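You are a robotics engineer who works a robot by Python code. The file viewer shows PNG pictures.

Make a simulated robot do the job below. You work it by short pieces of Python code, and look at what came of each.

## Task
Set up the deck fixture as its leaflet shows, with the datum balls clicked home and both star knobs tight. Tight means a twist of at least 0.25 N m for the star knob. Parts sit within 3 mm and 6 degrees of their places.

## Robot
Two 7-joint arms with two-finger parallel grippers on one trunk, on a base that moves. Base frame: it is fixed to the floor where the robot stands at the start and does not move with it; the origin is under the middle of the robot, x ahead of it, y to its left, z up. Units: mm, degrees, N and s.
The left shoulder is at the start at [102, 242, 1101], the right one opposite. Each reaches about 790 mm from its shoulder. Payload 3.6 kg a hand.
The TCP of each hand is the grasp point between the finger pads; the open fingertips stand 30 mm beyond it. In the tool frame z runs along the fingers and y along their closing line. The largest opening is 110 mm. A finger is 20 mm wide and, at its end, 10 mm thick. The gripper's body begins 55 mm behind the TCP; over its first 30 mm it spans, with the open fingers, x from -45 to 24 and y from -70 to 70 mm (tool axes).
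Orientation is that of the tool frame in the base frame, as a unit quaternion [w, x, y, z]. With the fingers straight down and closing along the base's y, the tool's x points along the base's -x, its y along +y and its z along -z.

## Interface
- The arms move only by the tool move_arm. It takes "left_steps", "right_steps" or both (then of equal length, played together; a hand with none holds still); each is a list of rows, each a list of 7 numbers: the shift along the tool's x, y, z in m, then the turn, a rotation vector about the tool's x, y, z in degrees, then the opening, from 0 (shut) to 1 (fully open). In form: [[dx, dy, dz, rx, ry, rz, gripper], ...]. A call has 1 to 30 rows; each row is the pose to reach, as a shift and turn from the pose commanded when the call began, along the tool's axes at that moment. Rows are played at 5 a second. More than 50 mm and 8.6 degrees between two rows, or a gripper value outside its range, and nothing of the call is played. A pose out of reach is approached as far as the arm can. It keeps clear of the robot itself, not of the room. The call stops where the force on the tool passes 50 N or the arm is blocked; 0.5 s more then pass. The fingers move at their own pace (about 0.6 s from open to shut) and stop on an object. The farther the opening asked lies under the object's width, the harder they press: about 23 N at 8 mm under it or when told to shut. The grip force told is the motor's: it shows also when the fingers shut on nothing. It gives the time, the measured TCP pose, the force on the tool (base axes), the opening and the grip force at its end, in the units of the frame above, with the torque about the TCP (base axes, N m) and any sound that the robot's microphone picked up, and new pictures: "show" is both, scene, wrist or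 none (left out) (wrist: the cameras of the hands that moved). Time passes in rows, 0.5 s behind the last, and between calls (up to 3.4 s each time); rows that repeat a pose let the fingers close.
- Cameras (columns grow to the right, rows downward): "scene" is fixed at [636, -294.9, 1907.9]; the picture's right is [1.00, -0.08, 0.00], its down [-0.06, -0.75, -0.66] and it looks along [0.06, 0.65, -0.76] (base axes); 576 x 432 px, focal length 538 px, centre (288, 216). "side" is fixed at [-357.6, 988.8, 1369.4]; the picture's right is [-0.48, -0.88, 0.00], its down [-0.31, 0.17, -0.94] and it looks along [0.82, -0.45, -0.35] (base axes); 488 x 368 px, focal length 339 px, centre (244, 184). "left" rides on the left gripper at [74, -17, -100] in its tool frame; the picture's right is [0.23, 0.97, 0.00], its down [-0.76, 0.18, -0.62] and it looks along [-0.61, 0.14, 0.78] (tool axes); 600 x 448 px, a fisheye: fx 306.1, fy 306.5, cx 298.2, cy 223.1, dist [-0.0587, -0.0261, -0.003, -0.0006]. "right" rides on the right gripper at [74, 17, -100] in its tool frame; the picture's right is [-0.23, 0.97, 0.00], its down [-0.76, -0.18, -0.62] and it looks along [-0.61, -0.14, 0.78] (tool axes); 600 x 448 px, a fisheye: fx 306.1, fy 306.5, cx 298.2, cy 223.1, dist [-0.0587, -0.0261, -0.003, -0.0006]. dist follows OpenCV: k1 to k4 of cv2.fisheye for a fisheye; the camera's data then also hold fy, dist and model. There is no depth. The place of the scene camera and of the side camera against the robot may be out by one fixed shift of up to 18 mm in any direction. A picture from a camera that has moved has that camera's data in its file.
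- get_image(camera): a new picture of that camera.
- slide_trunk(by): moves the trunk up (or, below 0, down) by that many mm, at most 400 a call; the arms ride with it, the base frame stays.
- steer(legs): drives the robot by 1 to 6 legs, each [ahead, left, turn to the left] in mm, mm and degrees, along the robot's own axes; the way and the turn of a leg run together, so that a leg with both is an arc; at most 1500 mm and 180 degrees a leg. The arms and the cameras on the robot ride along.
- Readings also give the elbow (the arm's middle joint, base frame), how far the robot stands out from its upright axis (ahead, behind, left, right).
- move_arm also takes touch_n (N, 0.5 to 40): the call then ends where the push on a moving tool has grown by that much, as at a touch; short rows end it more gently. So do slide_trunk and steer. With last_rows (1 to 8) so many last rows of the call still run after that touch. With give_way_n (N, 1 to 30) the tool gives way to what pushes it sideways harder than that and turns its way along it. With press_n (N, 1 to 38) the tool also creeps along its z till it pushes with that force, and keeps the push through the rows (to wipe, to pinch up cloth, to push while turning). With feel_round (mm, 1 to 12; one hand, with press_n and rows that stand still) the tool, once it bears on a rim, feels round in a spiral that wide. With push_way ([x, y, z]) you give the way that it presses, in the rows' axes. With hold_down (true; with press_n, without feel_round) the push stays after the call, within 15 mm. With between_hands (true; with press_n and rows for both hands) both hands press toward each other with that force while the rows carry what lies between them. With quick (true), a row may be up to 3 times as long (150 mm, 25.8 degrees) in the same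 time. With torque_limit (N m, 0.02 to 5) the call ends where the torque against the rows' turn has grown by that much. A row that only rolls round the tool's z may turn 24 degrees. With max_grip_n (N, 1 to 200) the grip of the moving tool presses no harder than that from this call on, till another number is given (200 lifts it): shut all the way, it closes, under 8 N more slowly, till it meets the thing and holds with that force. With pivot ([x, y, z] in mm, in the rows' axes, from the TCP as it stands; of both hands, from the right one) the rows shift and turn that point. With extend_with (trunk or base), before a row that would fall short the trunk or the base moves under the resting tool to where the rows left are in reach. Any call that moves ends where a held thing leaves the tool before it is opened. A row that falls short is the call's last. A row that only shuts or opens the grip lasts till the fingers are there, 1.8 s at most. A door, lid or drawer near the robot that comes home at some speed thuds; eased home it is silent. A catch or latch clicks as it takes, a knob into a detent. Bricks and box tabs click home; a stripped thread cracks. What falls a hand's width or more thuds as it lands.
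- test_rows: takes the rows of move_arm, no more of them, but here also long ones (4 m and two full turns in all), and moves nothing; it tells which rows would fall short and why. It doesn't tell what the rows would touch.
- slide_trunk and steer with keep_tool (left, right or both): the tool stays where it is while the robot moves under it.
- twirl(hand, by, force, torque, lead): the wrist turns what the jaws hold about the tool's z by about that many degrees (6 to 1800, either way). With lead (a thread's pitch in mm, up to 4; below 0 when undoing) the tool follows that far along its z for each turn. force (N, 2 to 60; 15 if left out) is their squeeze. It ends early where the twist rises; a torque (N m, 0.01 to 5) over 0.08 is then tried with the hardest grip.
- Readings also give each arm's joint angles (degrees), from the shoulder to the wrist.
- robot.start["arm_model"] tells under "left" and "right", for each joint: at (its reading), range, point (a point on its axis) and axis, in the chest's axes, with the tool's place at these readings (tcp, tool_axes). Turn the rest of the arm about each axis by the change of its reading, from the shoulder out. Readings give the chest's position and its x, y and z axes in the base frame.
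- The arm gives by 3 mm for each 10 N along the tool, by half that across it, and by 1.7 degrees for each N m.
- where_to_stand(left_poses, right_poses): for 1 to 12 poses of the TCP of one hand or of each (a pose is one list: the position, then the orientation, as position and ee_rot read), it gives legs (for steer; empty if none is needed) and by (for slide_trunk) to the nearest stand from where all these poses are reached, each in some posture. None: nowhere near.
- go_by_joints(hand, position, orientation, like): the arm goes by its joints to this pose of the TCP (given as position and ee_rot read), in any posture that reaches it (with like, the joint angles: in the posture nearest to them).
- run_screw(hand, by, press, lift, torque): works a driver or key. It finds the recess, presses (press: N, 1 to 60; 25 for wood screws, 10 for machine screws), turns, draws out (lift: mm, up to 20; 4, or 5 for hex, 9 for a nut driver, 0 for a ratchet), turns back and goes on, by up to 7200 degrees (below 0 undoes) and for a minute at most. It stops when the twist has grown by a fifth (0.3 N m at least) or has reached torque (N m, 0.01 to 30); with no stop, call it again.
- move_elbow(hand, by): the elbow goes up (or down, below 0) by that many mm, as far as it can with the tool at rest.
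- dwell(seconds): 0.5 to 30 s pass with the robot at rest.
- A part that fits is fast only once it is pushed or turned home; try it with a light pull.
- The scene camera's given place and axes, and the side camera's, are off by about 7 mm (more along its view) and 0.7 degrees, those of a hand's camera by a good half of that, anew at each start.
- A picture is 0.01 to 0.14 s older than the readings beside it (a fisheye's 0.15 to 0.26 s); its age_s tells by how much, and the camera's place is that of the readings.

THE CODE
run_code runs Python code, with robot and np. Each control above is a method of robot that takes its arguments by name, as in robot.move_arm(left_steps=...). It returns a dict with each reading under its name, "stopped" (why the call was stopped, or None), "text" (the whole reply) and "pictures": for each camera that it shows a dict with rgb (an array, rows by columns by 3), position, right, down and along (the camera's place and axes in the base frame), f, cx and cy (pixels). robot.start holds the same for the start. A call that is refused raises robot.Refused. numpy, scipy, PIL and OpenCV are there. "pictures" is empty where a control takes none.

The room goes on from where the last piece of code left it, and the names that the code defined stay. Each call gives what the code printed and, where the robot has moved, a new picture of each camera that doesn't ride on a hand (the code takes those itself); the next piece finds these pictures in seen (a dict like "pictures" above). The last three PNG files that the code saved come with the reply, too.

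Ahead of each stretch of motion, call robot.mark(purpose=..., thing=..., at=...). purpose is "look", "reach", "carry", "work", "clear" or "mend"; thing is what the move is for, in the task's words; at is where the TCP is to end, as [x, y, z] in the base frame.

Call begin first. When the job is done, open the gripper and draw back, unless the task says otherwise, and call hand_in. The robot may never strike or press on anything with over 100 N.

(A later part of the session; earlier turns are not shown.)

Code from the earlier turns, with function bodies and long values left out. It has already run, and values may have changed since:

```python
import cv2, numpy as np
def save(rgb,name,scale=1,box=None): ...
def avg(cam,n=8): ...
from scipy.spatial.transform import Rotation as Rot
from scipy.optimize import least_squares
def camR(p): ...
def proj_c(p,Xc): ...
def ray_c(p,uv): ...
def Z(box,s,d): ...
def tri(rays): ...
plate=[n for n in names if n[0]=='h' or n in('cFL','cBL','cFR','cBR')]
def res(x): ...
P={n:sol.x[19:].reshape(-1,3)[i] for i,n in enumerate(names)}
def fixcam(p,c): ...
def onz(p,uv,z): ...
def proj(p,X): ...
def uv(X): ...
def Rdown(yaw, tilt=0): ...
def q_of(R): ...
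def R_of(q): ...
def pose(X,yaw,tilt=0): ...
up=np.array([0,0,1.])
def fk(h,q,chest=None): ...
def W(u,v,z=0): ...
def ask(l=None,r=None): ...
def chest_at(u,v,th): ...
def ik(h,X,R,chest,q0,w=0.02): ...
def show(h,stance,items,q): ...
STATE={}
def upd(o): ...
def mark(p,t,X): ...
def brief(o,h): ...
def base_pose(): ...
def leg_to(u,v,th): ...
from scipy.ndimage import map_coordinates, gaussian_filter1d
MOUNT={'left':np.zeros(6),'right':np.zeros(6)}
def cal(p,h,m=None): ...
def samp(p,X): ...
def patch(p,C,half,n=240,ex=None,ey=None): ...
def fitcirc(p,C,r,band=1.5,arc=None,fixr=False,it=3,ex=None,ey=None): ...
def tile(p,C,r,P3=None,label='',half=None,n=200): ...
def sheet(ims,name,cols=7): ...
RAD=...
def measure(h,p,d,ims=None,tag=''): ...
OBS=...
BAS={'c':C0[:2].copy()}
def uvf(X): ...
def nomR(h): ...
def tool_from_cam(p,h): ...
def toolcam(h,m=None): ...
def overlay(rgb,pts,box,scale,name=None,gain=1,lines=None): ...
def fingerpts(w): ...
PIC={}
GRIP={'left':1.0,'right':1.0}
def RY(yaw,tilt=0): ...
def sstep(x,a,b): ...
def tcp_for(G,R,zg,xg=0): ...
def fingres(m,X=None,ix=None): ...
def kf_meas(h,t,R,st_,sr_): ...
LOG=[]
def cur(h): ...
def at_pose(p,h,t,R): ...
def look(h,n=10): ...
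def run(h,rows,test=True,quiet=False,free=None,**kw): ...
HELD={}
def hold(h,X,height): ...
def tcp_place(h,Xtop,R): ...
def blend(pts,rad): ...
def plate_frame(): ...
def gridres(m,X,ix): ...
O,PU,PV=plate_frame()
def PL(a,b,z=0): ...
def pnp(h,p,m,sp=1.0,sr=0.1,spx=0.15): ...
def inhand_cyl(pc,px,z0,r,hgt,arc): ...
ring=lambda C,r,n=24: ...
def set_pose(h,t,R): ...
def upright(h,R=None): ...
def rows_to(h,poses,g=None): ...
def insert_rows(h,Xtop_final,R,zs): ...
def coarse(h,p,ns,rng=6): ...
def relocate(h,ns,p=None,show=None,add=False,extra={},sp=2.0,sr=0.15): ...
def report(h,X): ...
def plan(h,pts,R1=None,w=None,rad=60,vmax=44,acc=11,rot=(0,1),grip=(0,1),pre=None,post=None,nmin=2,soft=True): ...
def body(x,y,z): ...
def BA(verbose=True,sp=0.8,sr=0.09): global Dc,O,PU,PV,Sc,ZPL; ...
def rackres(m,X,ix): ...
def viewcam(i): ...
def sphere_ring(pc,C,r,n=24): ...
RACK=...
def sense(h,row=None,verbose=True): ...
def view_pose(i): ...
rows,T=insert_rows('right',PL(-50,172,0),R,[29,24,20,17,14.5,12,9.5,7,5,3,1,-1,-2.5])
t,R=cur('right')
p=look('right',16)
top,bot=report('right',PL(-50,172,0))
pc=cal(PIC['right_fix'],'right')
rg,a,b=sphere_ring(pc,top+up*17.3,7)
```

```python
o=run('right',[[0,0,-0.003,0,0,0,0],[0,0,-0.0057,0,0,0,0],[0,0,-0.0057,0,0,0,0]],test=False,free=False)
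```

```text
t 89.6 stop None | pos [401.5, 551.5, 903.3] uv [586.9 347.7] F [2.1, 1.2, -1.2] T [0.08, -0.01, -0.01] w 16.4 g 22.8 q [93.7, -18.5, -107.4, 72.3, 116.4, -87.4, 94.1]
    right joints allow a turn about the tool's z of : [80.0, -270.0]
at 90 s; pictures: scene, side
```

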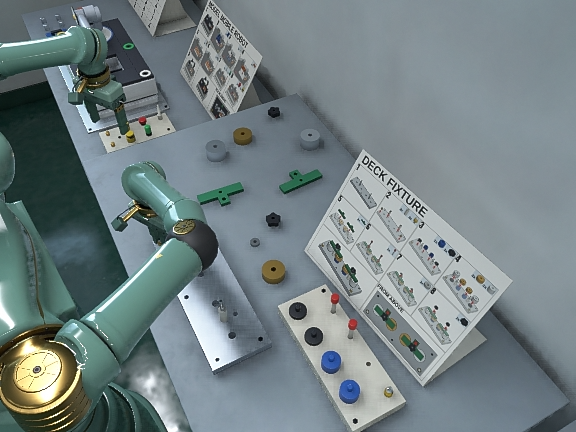

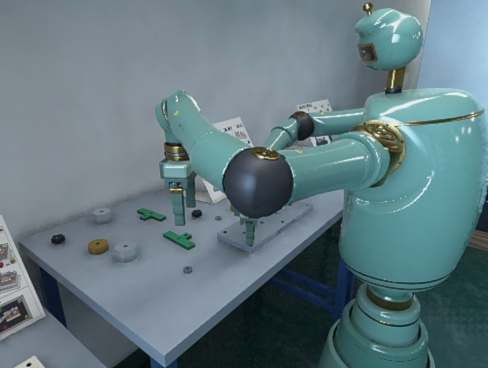

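```python
o=run('right',[[0,0,-0.0013,0,0,0,0]]*2,test=False,free=False)
```

```text
t 90.1 stop None | pos [401.6, 551.5, 903.3] uv [587.  347.7] F [0.1, 2.2, -4.9] T [0.1, -0.03, -0.03] w 16.4 g 22.8 q [93.6, -18.4, -107.4, 72.4, 116.4, -87.3, 93.9]
    right joints allow a turn about the tool's z of : [80.0, -270.0]
at 90 s; pictures: scene, side
```

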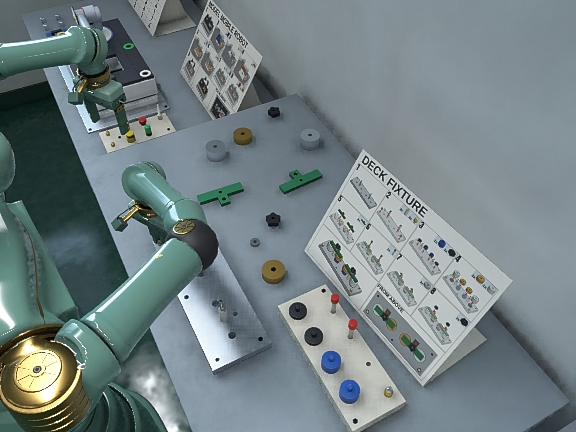

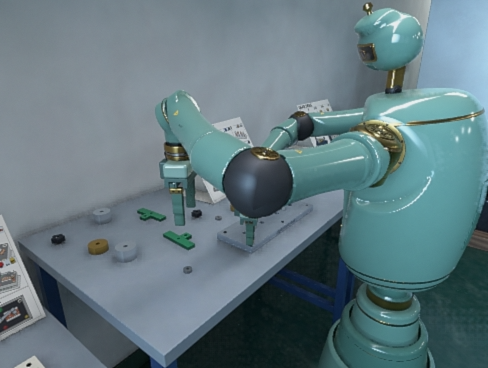

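```python
t0,_=cur('right'); R=RY(0,0); T=np.r_[RACK['ba2'][:2],916+30]
rows=plan('right',[t0+up*120,T+up*75,T],R,w=36,pre=[32],rad=[(45,45),(90,65)],rot=(.15,.85),grip=(.1,.5))
print(len(rows))
mark('reach','datum ball',T)
o=run('right',rows,free=False)
R5=look('right',24); pc=cal(R5,'right')
overlay(R5['rgb'],proj(pc,[P[n] for n in('rbR','rbL','bl1','bl2','r1','r2','kFR','kBR','kBL','ba2')]),(0,0,600,330),2.5,'a.png')
```

```text
25
t 96.3 stop None | pos [876.1, 131.6, 948.5] uv [ 856.7 -225.7] F [0.2, -0.3, 0.6] T [-0.02, -0.01, 0.04] w 35.5 g 0.0 q [94.4, 49.7, -97.9, 59.7, 122.2, -95.9, 45.8]
    right joints allow a turn about the tool's z of : [130.0, -220.0]
at 96 s; pictures: scene, side, a.png
```

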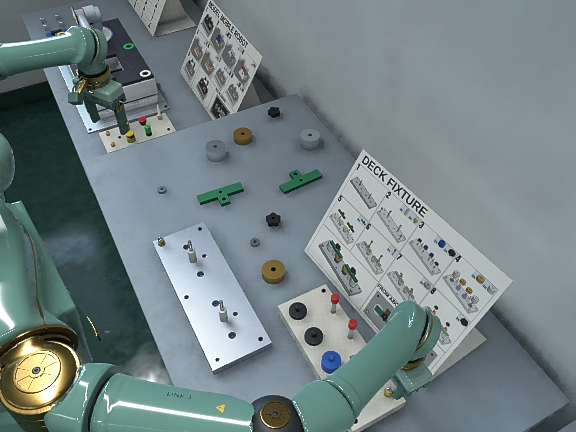

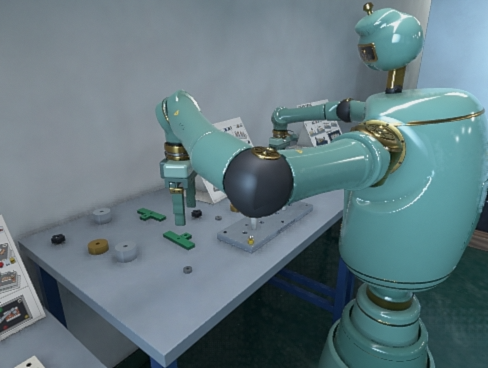

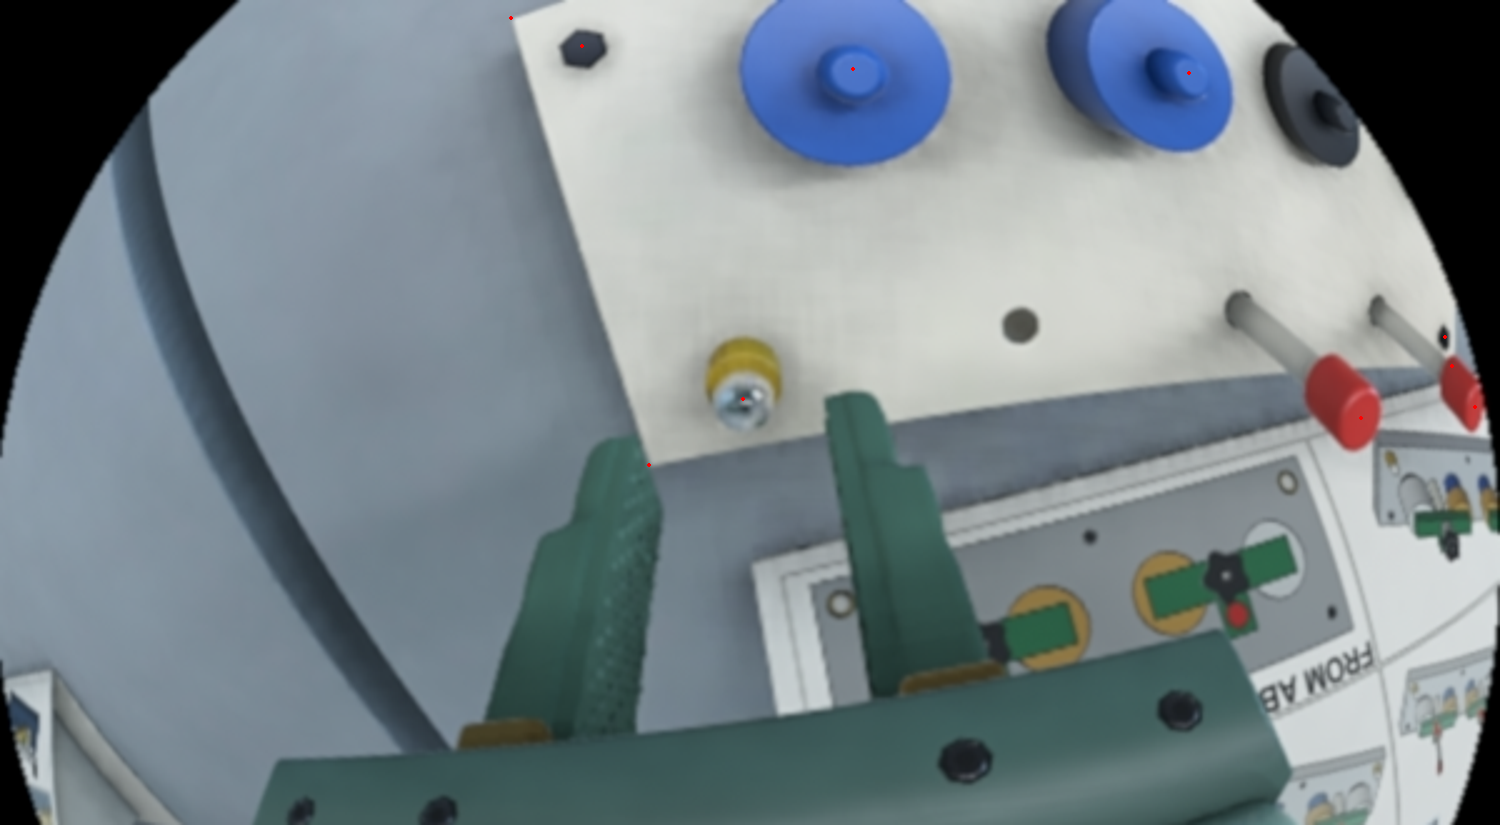

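```python
ZR=878.6
for n in RACK: RACK[n][2]=ZR
P['kh1']=RACK['ba1'].copy(); RAD['kh1']=4.5
m=relocate('right',['rbR','bl2','bl1','r2','kh1'],sp=1.0,sr=0.1,add=True); OBS[-1]['s']=0.25
OBS[-1]['o2']=Z((0,0),2.5,dict(kFR=(513,20),kBR=(650,467),rbL=(1444,337)))
pc=cal(PIC['right_fix'],'right')
Cb,r,e,_=fitcirc(pc,RACK['ba2'],8.9,arc=[(110,250)],fixr=True,band=2); print('foot',uvf(Cb),e)
R=RY(0,0); T=Cb+up*33.5
rows=plan('right',[T],R,w=28,vmax=16,acc=8,post=[0],soft=False)
mark('reach','datum ball',T)
o=run('right',rows)
R6=look('right',24)
m=relocate('right',['rbR','bl2','bl1','r2','kh1'],sp=1.0,sr=0.1,add=True,show='a.png'); OBS[-1]['s']=0.25
pc=cal(PIC['right_fix'],'right')
Cb,r,e,_=fitcirc(pc,Cb,8.9,arc=[(120,235)],fixr=True,band=2); print('foot',uvf(Cb),e); hold('right',Cb,14)
rg,a,b=sphere_ring(pc,Cb+up*17.3,7)
overlay(R6['rgb'],proj(pc,rg+ring(Cb,9)+ring(Cb+up*10,9)),(250,150,350,230),8,'b.png',1.2)
```

```text
pnp shift [-0.69 -0.67 -0.07  0.13 -0.09 -0.02] sd [0.11 0.11 0.21 0.08 0.13 0.05] rms px 0.41
drop {'kh1': 1.26}
pnp shift [-0.64 -0.66 -0.21  0.11 -0.   -0.02] sd [0.09 0.1  0.19 0.08 0.09 0.05] rms px 0.07
foot [ 855.  -225.3  878.6] 0.0661092849130473
t 98.1 stop None | pos [874.0, 132.0, 912.1] uv [ 854.9 -224.5] F [0.4, 0.4, 0.2] T [-0.02, -0.01, -0.01] w 16.2 g 23.3 q [90.0, 48.3, -97.3, 57.3, 119.7, -91.2, 43.0]
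    right joints allow a turn about the tool's z of : [140.0, -220.0]
   vs cmd: read [-0.4  0.8  0. ] [-0.2  -0.16  0.13] cam [-0.6  0.3  1.2] [-0.13 -0.08  0.02]
pnp shift [ 0.53 -0.66 -1.03  0.1  -0.19 -0.01] sd [0.05 0.07 0.24 0.06 0.16 0.05] rms px 0.43
drop {'kh1': 1.32}
pnp shift [ 0.54 -0.64 -1.27  0.08 -0.04  0.01] sd [0.04 0.07 0.16 0.06 0.09 0.04] rms px 0.08
foot [ 854.9 -225.8  878.6] 0.0049099160917737954
held top in tool [ 2.600e-01 -1.000e-02  3.252e+01]
at 98 s; pictures: scene, side, a.png, b.png
```

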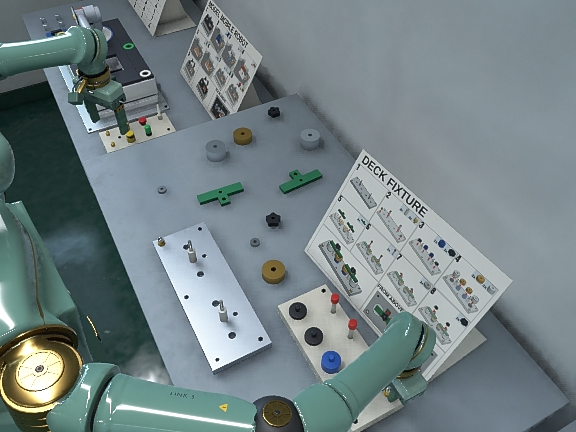

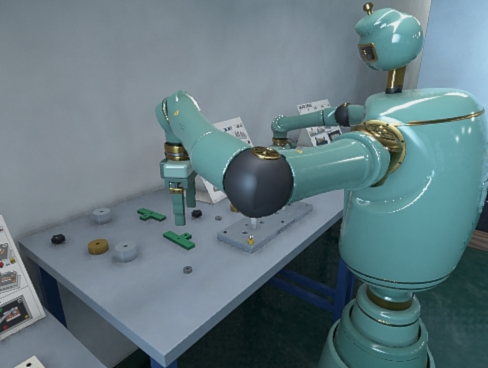

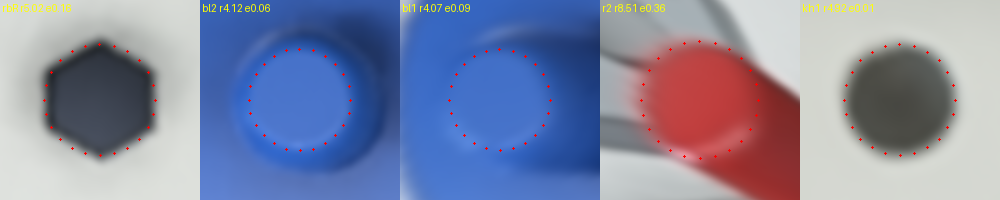

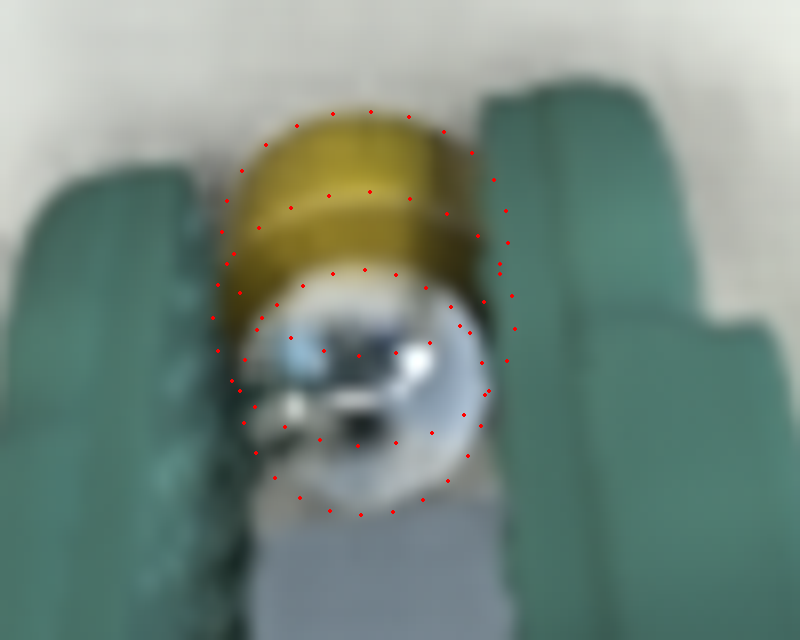

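```python
i5,i6=len(OBS)-2,len(OBS)-1
R=upright('right',RY(10,0)); T=tcp_place('right',PL(-50,-172,27),R); t0,_=cur('right')
rows=plan('right',[t0+up*85,T+up*55,T],R,rad=[(45,55),(80,45)],rot=(.2,.85))
print(len(rows))
mark('carry','datum ball',T)
o=run('right',rows)
R7=look('right',24); pc=cal(R7,'right'); t,Rt=cur('right'); top=t+Rt@HELD['right']['top']
overlay(R7['rgb'],proj(pc,[P[n] for n in plate+['boF','boBR']]+[top]),(0,0,600,330),2.5,'a.png')
```

```text
17
t 101.7 stop None | pos [537.1, 235.1, 934.1] uv [586.3   3.5] F [0.9, 0.1, -0.6] T [-0.02, 0.01, -0.03] w 16.2 g 23.0 q [99.0, 48.9, -109.4, 134.4, 104.7, -90.8, 110.9]
    right joints allow a turn about the tool's z of : [60.0, -290.0]
   vs cmd: read [0.3 0.9 3. ] [ 0.08  0.4  -0.2 ] cam [0.1 1.3 2.8] [ 0.13  0.41 -0.22]
at 102 s; pictures: scene, side, a.png
```

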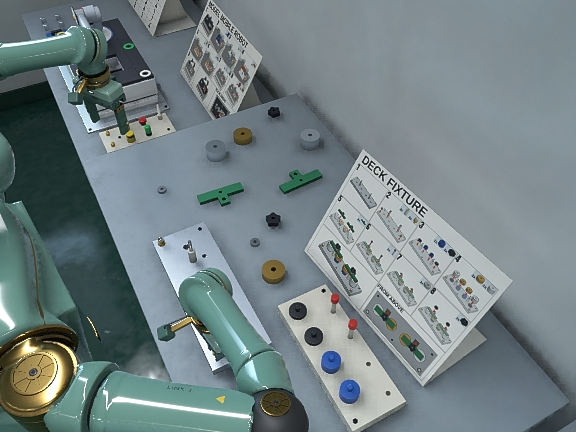

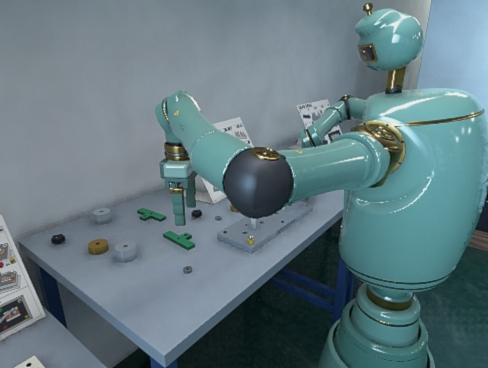

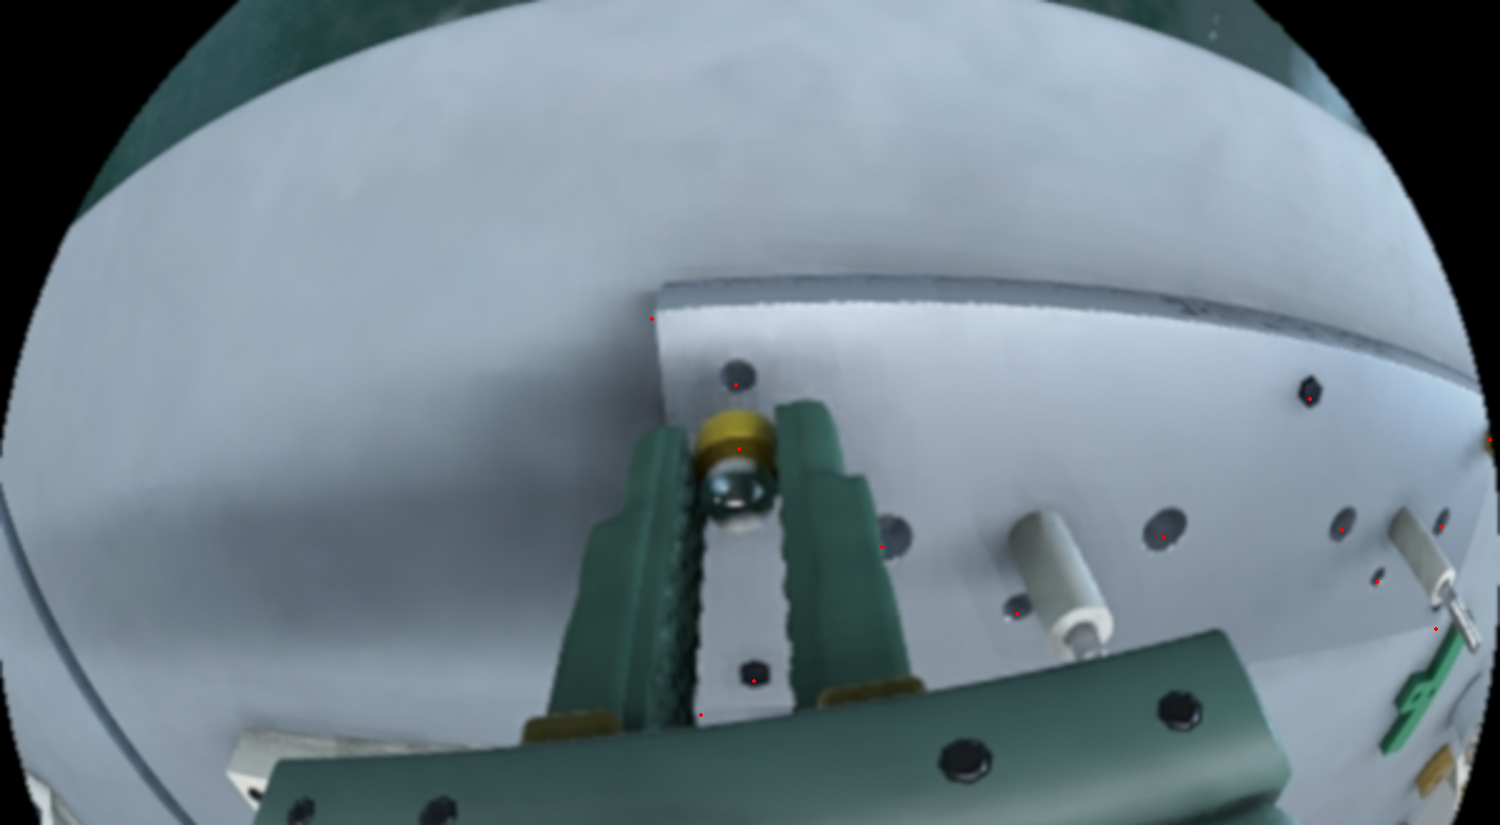

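```python
feat=['hbR','hiR','hiL','boF','boBR','hpL']
m=relocate('right',feat,p=R7); report('right',PL(-50,-172,0))
g=robot.get_image(camera='right')['pictures']['right']; print(g['age_s'],tool_from_cam(g,'right')[0],LOG[-1][3][0])
R7b=at_pose(avg('right',24),'right',*tool_from_cam(R7,'right')); PIC['right']=R7b
m=relocate('right',feat,p=R7b,show='a.png'); report('right',PL(-50,-172,0))
```

```text
pnp shift [ 1.89  0.14  1.08  0.01  0.02 -0.  ] sd [0.17 0.11 0.26 0.08 0.08 0.04] rms px 0.05
axis [ 0.0068 -0.0021  1.    ] bottom [ 2.   0.3 16.4] top [ 2.1  0.3 30.4]
0.196 [536.93459467 235.41035826 933.92425395] [536.93459467 235.41035826 933.92425395]
pnp shift [ 1.91  0.14  1.05  0.02  0.01 -0.  ] sd [0.17 0.11 0.26 0.08 0.08 0.04] rms px 0.05
axis [ 0.0067 -0.0022  1.    ] bottom [ 2.   0.3 16.4] top [ 2.1  0.3 30.4]
at 102 s; pictures: a.png
```

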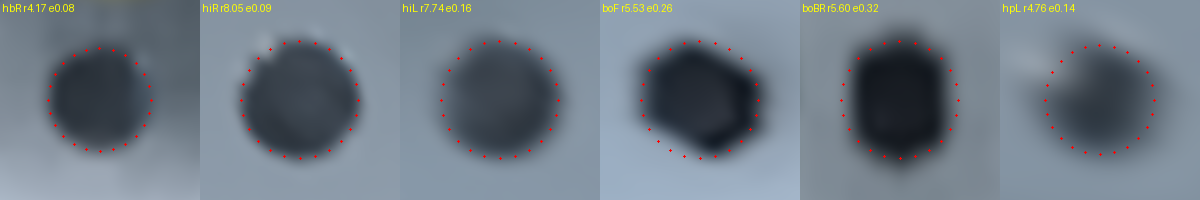

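```python
o=upd(robot.dwell(seconds=0.5)); brief(o,'right'); sense('right')
R7c=look('right',24)
m=relocate('right',feat,add=True); OBS[-1]['s']=0.2; OBS[-1]['sp']=1.2; top,bot=report('right',PL(-50,-172,0))
```

```text
t 102.2 stop None | pos [537.2, 235.1, 934.1] uv [586.4   3.4] F [-0.2, 0.1, 0.1] T [0.03, 0.01, -0.01] w 16.2 g 22.8 q [99.0, 48.9, -109.4, 134.4, 104.8, -90.8, 110.9]
    left_mean force : [-0.12, 0.24, -0.09]
    right_mean force : [0.02, 0.02, -0.33]
pnp shift [ 1.05 -0.72  0.25  0.01  0.04  0.04] sd [0.19 0.16 0.33 0.09 0.1  0.05] rms px 0.15
axis [ 0.008 -0.002  1.   ] bottom [ 1.   0.1 16.2] top [ 1.1 -0.  30.2]
at 102 s; pictures: scene, side
```

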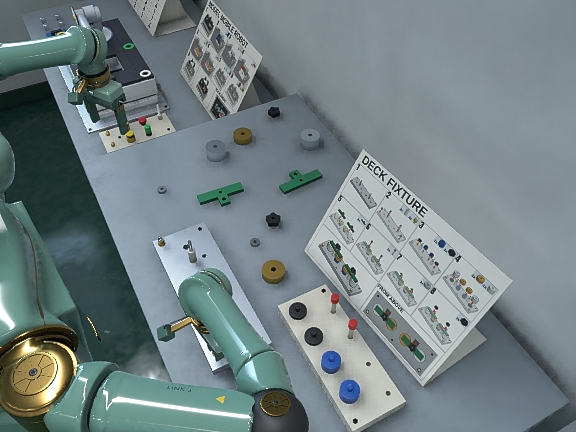

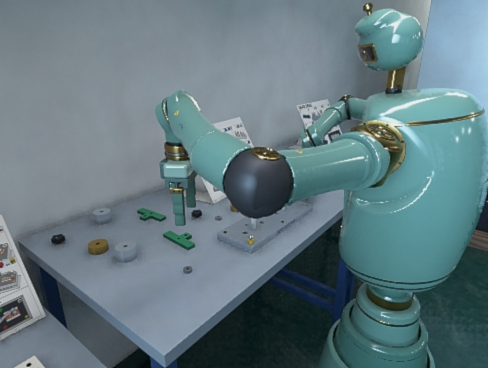

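```python
for i in (i5,i6):
    v=OBS[i]; q=cal(v['p'],'right'); C,r,e,_=fitcirc(q,P['kh1'],4.9,band=2); v['o']['kh1']=proj(q,C)[0]
OBS[i5]['sp']=1.5; OBS[14]['sp']=2
def rack2(m,X,ix): return np.array([(X[ix['kh1'],2]-X[ix['kFR'],2])/0.1])
EXTRA=[fingres,gridres,rackres,rack2]
BA(verbose=False); print(MOUNT['right'].round(2),uvf(P['kh1']),BAS['sd']['kh1'].round(2),uvf(P['rbR']),uvf(P['bl1']),uvf(P['r2']))
ZR=P['kh1'][2]
pc6=viewcam(i6); t6,Rr6=view_pose(i6)
Cb,r,e,_=fitcirc(pc6,np.r_[RACK['ba2'][:2],ZR],8.9,arc=[(120,235)],fixr=True,band=2); print(uvf(Cb))
HELD['right']=dict(top=Rr6.T@(Cb-t6),ax=Rr6.T@up,hgt=14); print(HELD['right'])
set_pose('right',*view_pose(len(OBS)-1)); pc=viewcam(len(OBS)-1); top,bot=report('right',PL(-50,-172,0))
Cn,r,e,_=fitcirc(pc,top,8.9,arc=[(130,245)],fixr=True,band=1.5); print('slip',uvf(Cn-top))
```

```text
scale 1.0000058396917757
[ 0.39 -2.53 -1.95 -0.39  0.46 -0.44] [ 855.2 -155.2  877.9] [0.54 0.52 0.76] [ 767.4 -241.   880.2] [ 785.3 -120.2  912.9] [855.4 -85.3 938.6]
[ 855.5 -225.8  877.9]
{'top': array([-0.27190021, -0.1463456 , 33.53936785]), 'ax': array([-6.92133275e-04, -3.44419643e-03, -9.99993829e-01]), 'hgt': 14}
axis [ 0.0071 -0.0037  1.    ] bottom [ 1.5  0.1 15.3] top [ 1.5 -0.  29.3]
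slip [-0. -0.  0.]
at 102 s; pictures: none, as the robot has not moved
```

```python
for n in RACK: RACK[n][2]=ZR
R=upright('right')
rows,T=insert_rows('right',PL(-50,-172,0),R,[25,21,18,15.5,13,10.5,8,6,4,2,0.5])
mark('carry','datum ball',T)
o=run('right',rows,touch_n=6)
p=look('right',16)
m=relocate('right',['hiR','hiL','boF'],sp=1.0,sr=0.1); top,bot=report('right',PL(-50,-172,0))
if top[2]-O[2]<6.5:
    mark('work','datum ball',T)
    o=run('right',[[0,0,0,0,0,0,0]]*5,test=False,press_n=22)
    p=look('right',16)
    m=relocate('right',['hiR','hiL','boF'],sp=1.0,sr=0.1); top,bot=report('right',PL(-50,-172,0))
pc=cal(PIC['right_fix'],'right')
overlay(p['rgb'],proj(pc,ring(top,9)),(0,0,600,330),2.5,'a.png')
```

```text
t 105.0 stop stopped in row 11 (right hand): the force on the tool changed by as much as was asked; the commanded pose now lies on the row's line, as far along as the tool got | pos [536.5, 235.4, 908.8] uv [585.9   4. ] F [-0.4, -1.0, -2.3] T [-0.02, 0.01, 0.0] w 16.2 g 23.2 q [95.1, 48.0, -110.7, 133.1, 99.2, -89.3, 111.2]
    right joints allow a turn about the tool's z of : [60.0, -290.0]
    stopped in row 11 (right hand) : the force on the tool changed by as much as was asked; the commanded pose now lies on the row's line, as far along as the tool got
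pnp shift [ 0.48 -0.85  0.63 -0.03 -0.01  0.  ] sd [0.29 0.41 0.45 0.09 0.09 0.08] rms px 0.06
axis [-1.e-04 -9.e-04  1.e+00] bottom [ 0.1 -0.1 -9.5] top [ 0.1 -0.2  4.5]
t 106.2 stop None | pos [536.3, 234.9, 901.3] uv [585.5   3.6] F [1.9, -3.6, 17.2] T [-0.13, -0.09, 0.01] w 16.6 g 23.6 q [94.1, 47.7, -111.0, 132.6, 97.7, -89.1, 111.3]
    left_mean force : [0.4, -0.05, 0.27]
    right_mean force : [2.36, -3.06, 11.49]
    right joints allow a turn about the tool's z of : [60.0, -280.0]
    heard : snap
pnp shift [ 1.02 -0.84  2.35  0.01 -0.09  0.02] sd [0.34 0.5  0.51 0.09 0.14 0.09] rms px 0.12
axis [-0.0065 -0.0016  1.    ] bottom [  0.6  -0.1 -15.1] top [ 0.5 -0.1 -1.1]
at 106 s; pictures: scene, side, a.png
```

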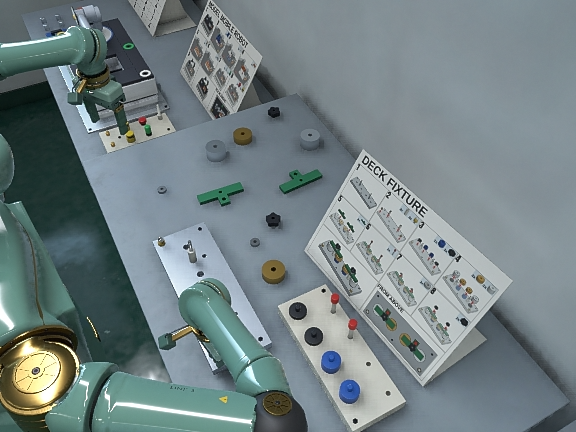

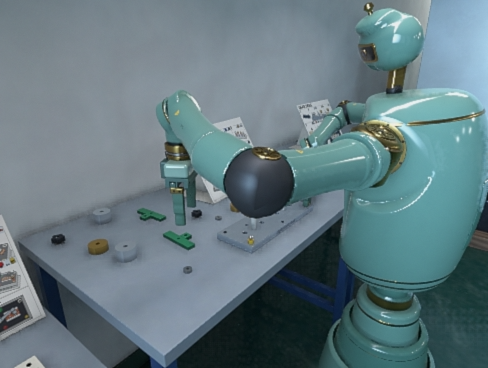

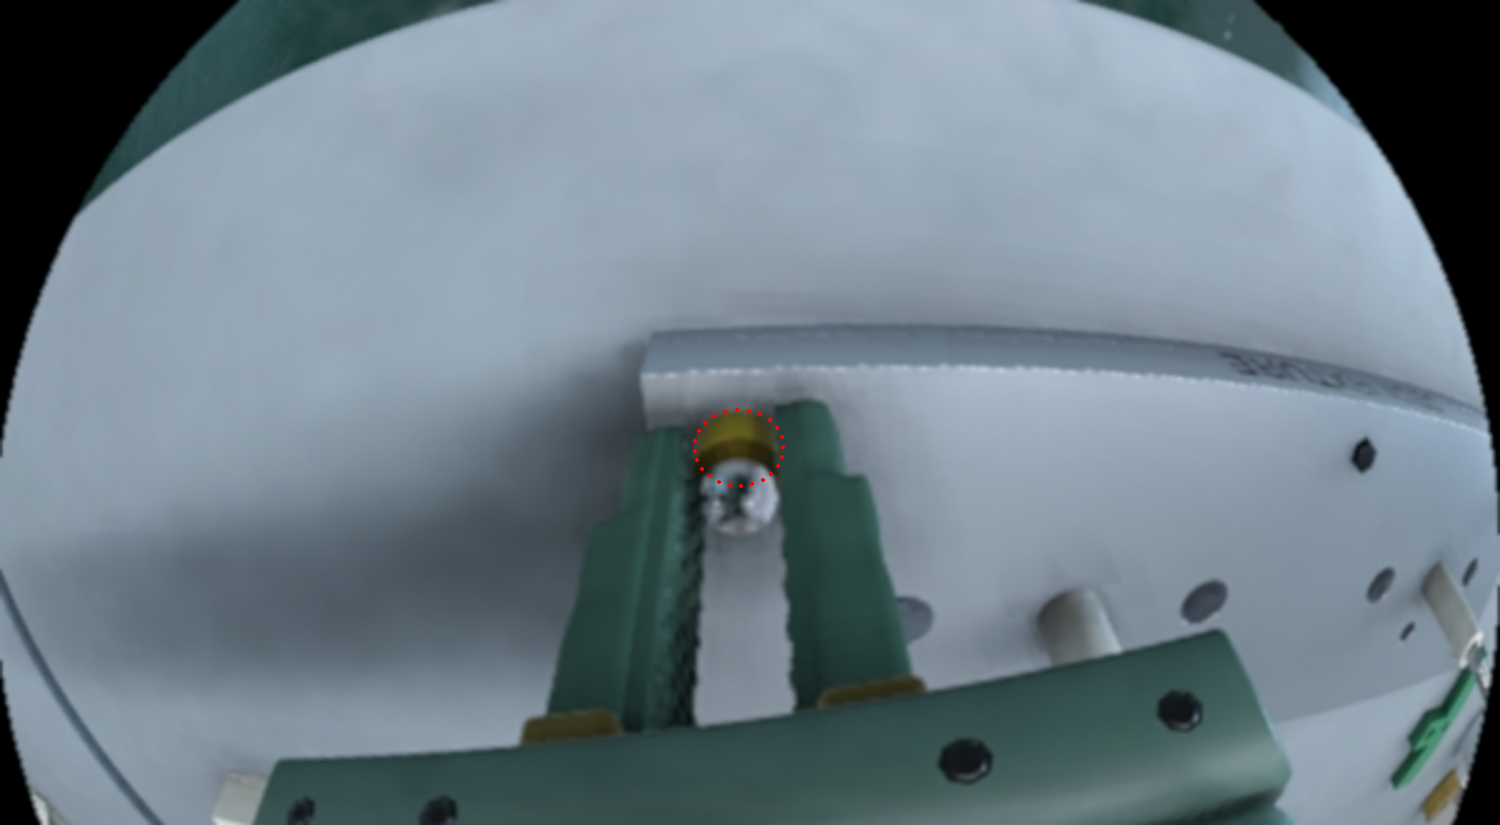

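```python
def plan(h,pts,R1=None,w=None,rad=60,vmax=46,acc=12,rot=(0,1),grip=(0,1),pre=None,post=None,nmin=2,soft=True):
    t0,R0=cur(h); R1=R0 if R1 is None else R1
    C=blend([t0]+list(pts),rad); s=np.r_[0,np.cumsum(np.linalg.norm(np.diff(C,axis=0),axis=1))]; Ln=max(s[-1],1e-6)
    rv=np.degrees(Rot.from_matrix(R0.T@R1).as_rotvec()); ang=np.linalg.norm(rv)
    g0=GRIP[h]; rows=[]
    for x in (pre or []): g0=x/110; rows.append([0,0,0,0,0,0,g0])
    g1=g0 if w is None else w/110
    for n in range(nmin,45):
        k=np.arange(n)+.5; j=n-k
        dec=np.interp(j,np.arange(10)+.5,[0.02,0.08,0.4,1.6,5,14,26,38,50,62]) if soft else j*acc
        v=np.minimum(np.minimum(k*acc,dec),vmax)
        if v.sum()<Ln: continue
        f=np.cumsum(v)/v.sum(); fr=np.clip((f-rot[0])/(rot[1]-rot[0]),0,1); fr=0.6*fr+0.4*sstep(f,*rot)
        if ang*np.diff(np.r_[0,fr]).max()<8.3: break
    for a,b in zip(f,fr):
        X=np.array([np.interp(a*Ln,s,C[:,i]) for i in range(3)])
        rows.append(list(R0.T@(X-t0)/1000)+list(rv*b)+[g0+(g1-g0)*sstep(a,*grip)])
    for x in (post or []): rows.append(rows[-1][:6]+[x/110])
    return [[float(x) for x in r] for r in rows]
z0=STATE['right_position'][2]
mark('work','datum ball',cur('right')[0]+up*1.5)
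o=run('right',[[0,0,-z/1000,0,0,0,0] for z in (3,6,8,8)],test=False,free=False)
if o['right_wrist_force'][2]<-2.5 and o['right_position'][2]-z0<2.5:
    t0,_=cur('right'); R=RY(35,0); T=RACK['bl1']+up*(45+30)
    rows=plan('right',[t0+up*90,T+up*38,T],R,w=54,pre=[30],rad=[(55,60),(80,35)],rot=(.15,.85),grip=(.15,.6))
    print(len(rows))
    mark('reach','blue rest',T)
    o=run('right',rows,free=False)
    R8=look('right',24); pc=cal(R8,'right')
    overlay(R8['rgb'],proj(pc,[P[n] for n in('rbR','rbL','bl1','bl2','bk1','bk2','r1','r2','kFR','kBR','kBL','kFL','kh1')]),(0,0,600,330),2.5,'a.png')
```

```text
t 107.1 stop None | pos [536.5, 234.9, 901.3] uv [585.7   3.5] F [1.5, -0.4, -5.4] T [-0.06, -0.08, 0.01] w 16.5 g 23.2 q [94.2, 47.8, -111.0, 132.8, 97.9, -89.1, 111.4]
    right joints allow a turn about the tool's z of : [60.0, -280.0]
17
t 111.8 stop None | pos [769.8, 199.2, 954.0] uv [ 785.8 -121.5] F [0.5, 0.3, -0.8] T [0.0, 0.0, -0.01] w 53.5 g 0.1 q [95.8, 53.6, -97.8, 90.6, 118.4, -97.2, 38.5]
    right joints allow a turn about the tool's z of : [140.0, -220.0]
at 112 s; pictures: scene, side, a.png
```

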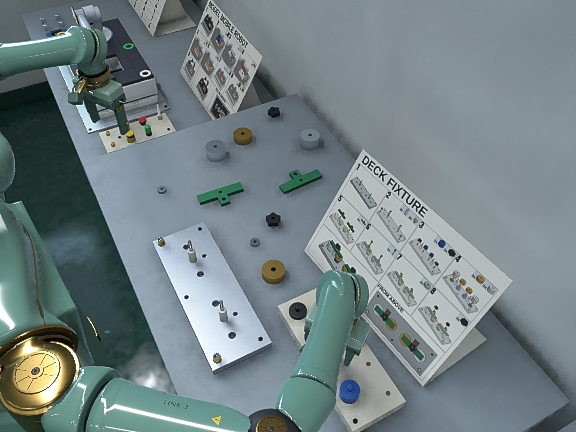

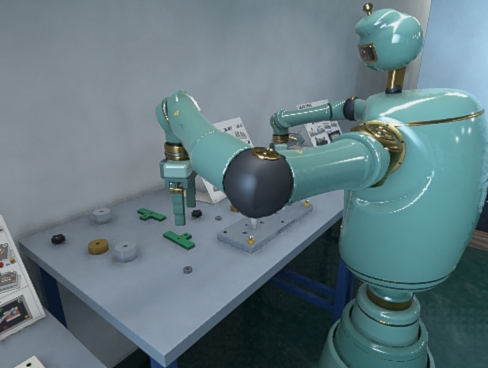

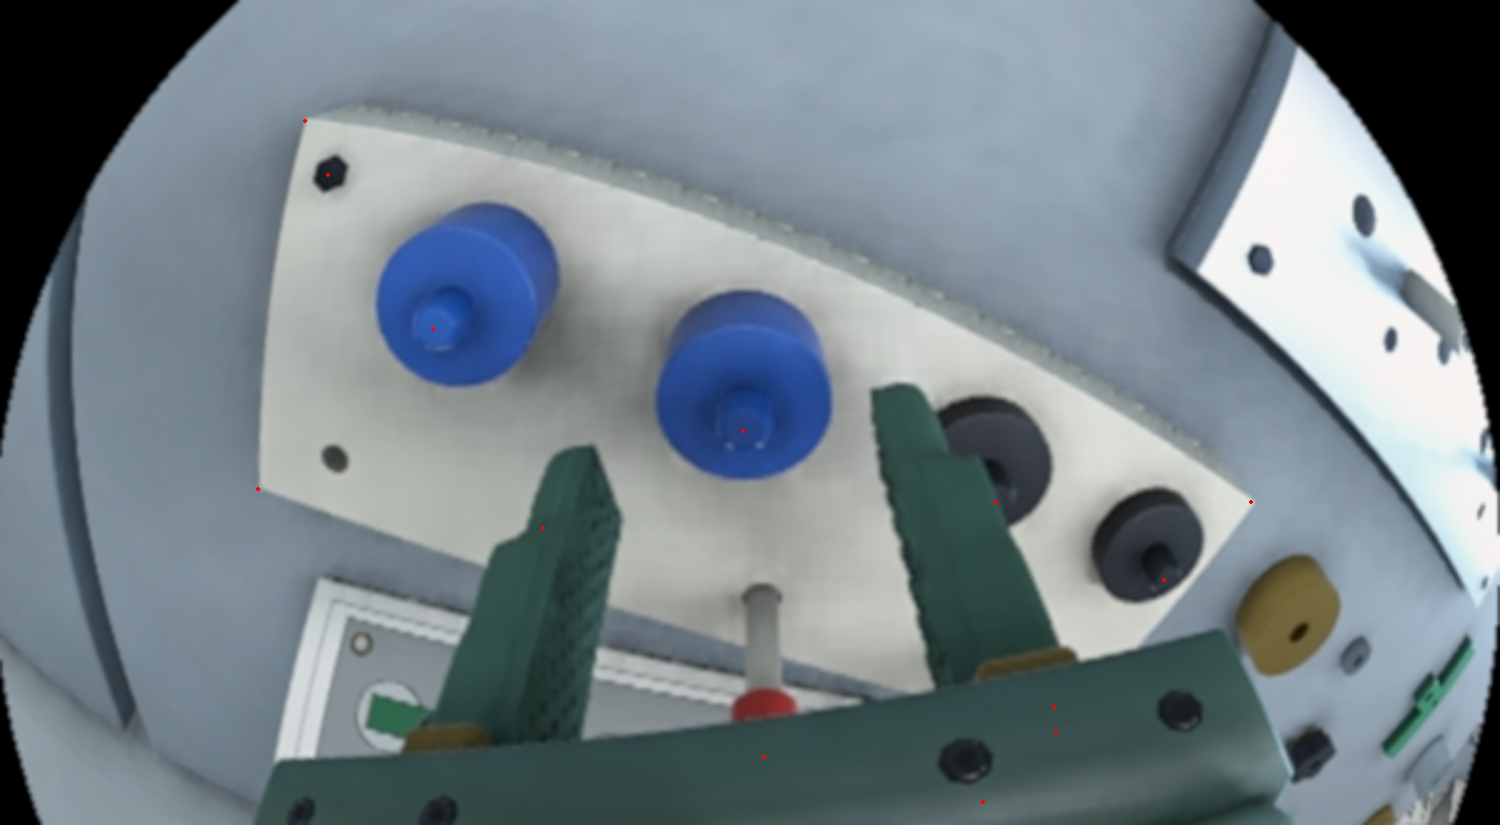

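```python
def fitrings(pc,B,rings,free='xy',band=1.5,it=3,pr=None):
    """rings: (dz, r, a0, a1), angles about the direction away from the camera; fits the axis foot B (and dr)"""
    B=np.array(B,float); B0=B.copy(); dr=0.
    for k in range(it):
        d=B-pc['position']; d[2]=0; d/=np.linalg.norm(d); e=np.cross(up,d); obs=[]
        for dz,r,a0,a1 in rings:
            th=np.radians(np.arange(a0,a1+.1,max(2,min(12,60/r)))); D=np.cos(th)[:,None]*d+np.sin(th)[:,None]*e
            rr=r+dr+np.linspace(-band,band,61)
            I=samp(pc,B+up*dz+D[:,None,:]*rr[None,:,None]); G=np.linalg.norm(gaussian_filter1d(I,2,axis=1,order=1,mode='nearest'),axis=2)
            j=G.argmax(1); ok=(j>2)&(j<58)
            X=B+up*dz+D*rr[j][:,None]; obs.append((dz,r,X[ok]-pc['position']))
        def f(x):
            out=[]
            for dz,r,ray in obs:
                Y=pc['position']+ray*((B[2]+x[2]+dz-pc['position'][2])/ray[:,2])[:,None]
                out.append(np.linalg.norm(Y[:,:2]-B[:2]-x[:2],axis=1)-r-dr-x[3])
            return np.r_[np.concatenate(out),x[2]*(1e-3 if 'z' in free else 300),x[3]*(1e-3 if 'r' in free else 300)]
        s=least_squares(f,np.zeros(4),loss='soft_l1',f_scale=0.1); B=B+s.x[:3]; dr+=s.x[3]; band=max(1.0,band*0.6)
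    return B,round(float(dr),2),round(float(np.median(np.abs(s.fun[:-2]))),3)
P['kh2']=P['kh1']+(RACK['ba2']-RACK['ba1']); RAD['kh2']=4.9; RAD['kh1']=4.9
m=relocate('right',['rbR','kh2','boBR','hoR','hpR'],sp=1.0,sr=0.1,show='a.png')
pc=cal(PIC['right_fix'],'right')
for n,hh in(('bl1',22),('bl2',22),('bk1',8)):
    for fr in('xy','xyr','xyz'):
        B,dr,e=fitrings(pc,RACK[n],[(hh,20,-80,80),(0,20,100,260)],fr); print(n,fr,uvf(B),dr,e)
B,dr,e=fitrings(pc,RACK['bl1'],[(22,20,-80,80),(0,20,100,260)])
overlay(R8['rgb'],proj(pc,ring(B,20,36)+ring(B+up*22,20,36)+ring(B+up*22,6,12)+ring(B+up*35,4.2,12)),(250,105,350,200),9,'b.png',1.3)
```

```text
pnp shift [ 0.56  0.01  0.26 -0.04  0.12  0.02] sd [0.24 0.24 0.21 0.1  0.09 0.03] rms px 0.16
bl1 xy [ 786.1 -120.   877.9] 0.0 0.199
bl1 xyr [ 786.1 -120.   877.9] 0.17 0.067
bl1 xyz [ 785.5 -120.2  879.1] -0.0 0.067
bl2 xy [ 786.  -190.5  877.9] 0.0 0.2
bl2 xyr [ 786.  -190.5  877.9] 0.18 0.105
bl2 xyz [ 785.5 -190.2  879.1] -0.0 0.103
bk1 xy [786.1  21.4 877.9] 0.0 0.338
bk1 xyr [786.1  21.5 877.9] 0.32 0.181
bk1 xyz [785.1  19.1 880.3] -0.0 0.157
at 112 s; pictures: a.png, b.png
```

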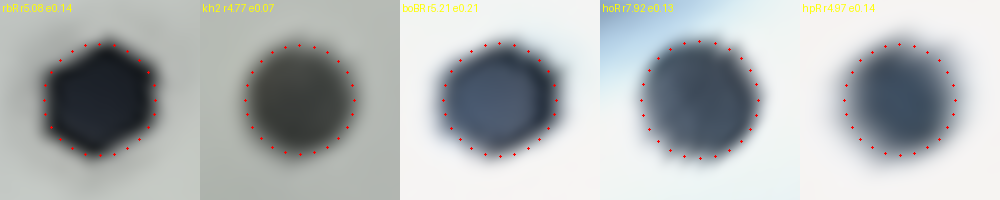

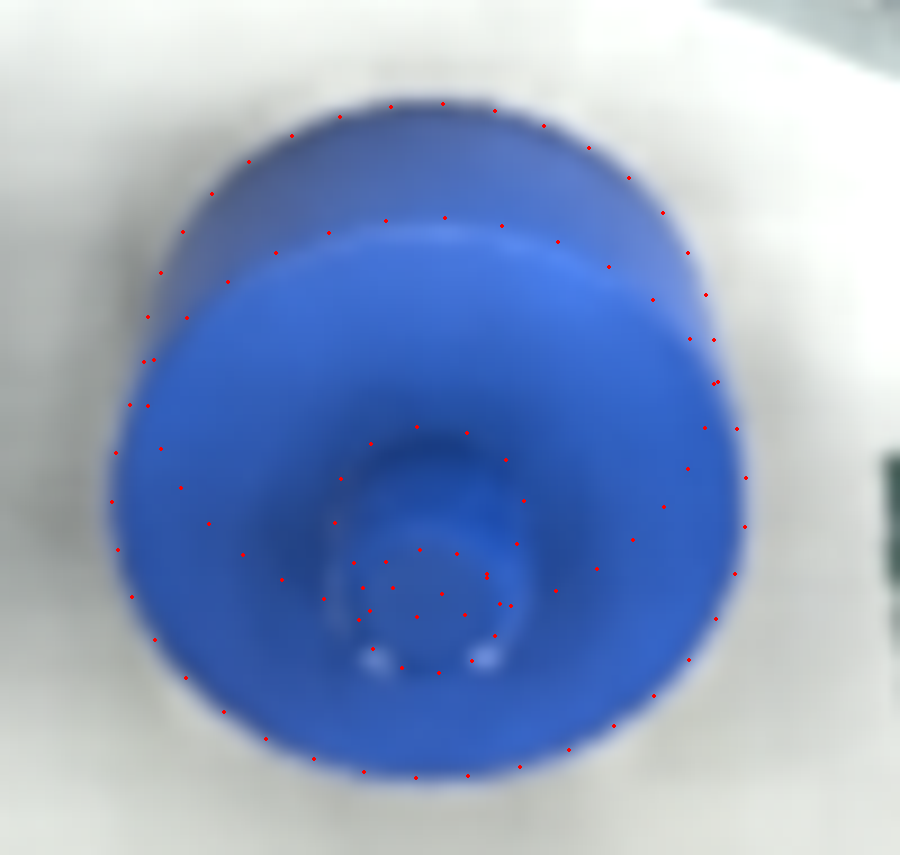

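```python
B,dr,e=fitrings(pc,RACK['bl1'],[(23,20,-80,80),(0,20,100,260)],'xyr'); print(uvf(B),dr,e)
R=RY(35,0); T=B+up*37
rows=plan('right',[T],R,w=50,vmax=16,acc=8,post=[0,0],soft=False)
mark('reach','blue rest',T)
o=run('right',rows)
R9=look('right',24)
m=relocate('right',['rbR','kh2','boBR','hpR'],sp=1.0,sr=0.1,show='a.png')
pc=cal(PIC['right_fix'],'right')
for fr in('xyz','xy','xyr'):
    B2,dr,e=fitrings(pc,B,[(23,20,-40,40),(0,20,120,240)],fr); print(fr,uvf(B2),dr,e)
hold('right',B2,15)
overlay(R9['rgb'],proj(pc,ring(B2,20,36)+ring(B2+up*23,20,36)+ring(B2+up*35,4.2,12)+[P[n] for n in('rbR','kh2','boBR','hpR','hoR')]),(0,0,600,330),2.5,'b.png',1.2)
```

```text
[ 785.8 -120.1  877.9] -0.07 0.034
t 113.9 stop None | pos [769.7, 199.7, 915.3] uv [ 785.9 -121. ] F [0.0, 0.0, -0.1] T [0.01, 0.02, -0.01] w 39.2 g 23.2 q [90.8, 52.8, -97.6, 88.9, 113.0, -91.6, 36.0]
    left_mean force : [-0.13, -0.07, 0.3]
    right_mean force : [0.25, -0.15, -0.1]
    right joints allow a turn about the tool's z of : [140.0, -210.0]
   vs cmd: read [ 0.5 -0.8  0.4] [ 0.17 -0.3   0.11] cam [ 0.  -0.2  0.5] [ 0.08 -0.25  0.08]
pnp shift [ 0.39 -0.11  0.36 -0.09  0.2  -0.05] sd [0.19 0.22 0.16 0.14 0.1  0.04] rms px 0.2
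xyz [ 786.2 -120.9  878. ] -0.0 0.043
xy [ 786.3 -120.9  877.9] 0.0 0.035
xyr [ 786.3 -120.9  877.9] 0.03 0.039
held top in tool [-2.000e-02 -1.700e-01  3.762e+01]
at 114 s; pictures: scene, side, a.png, b.png
```

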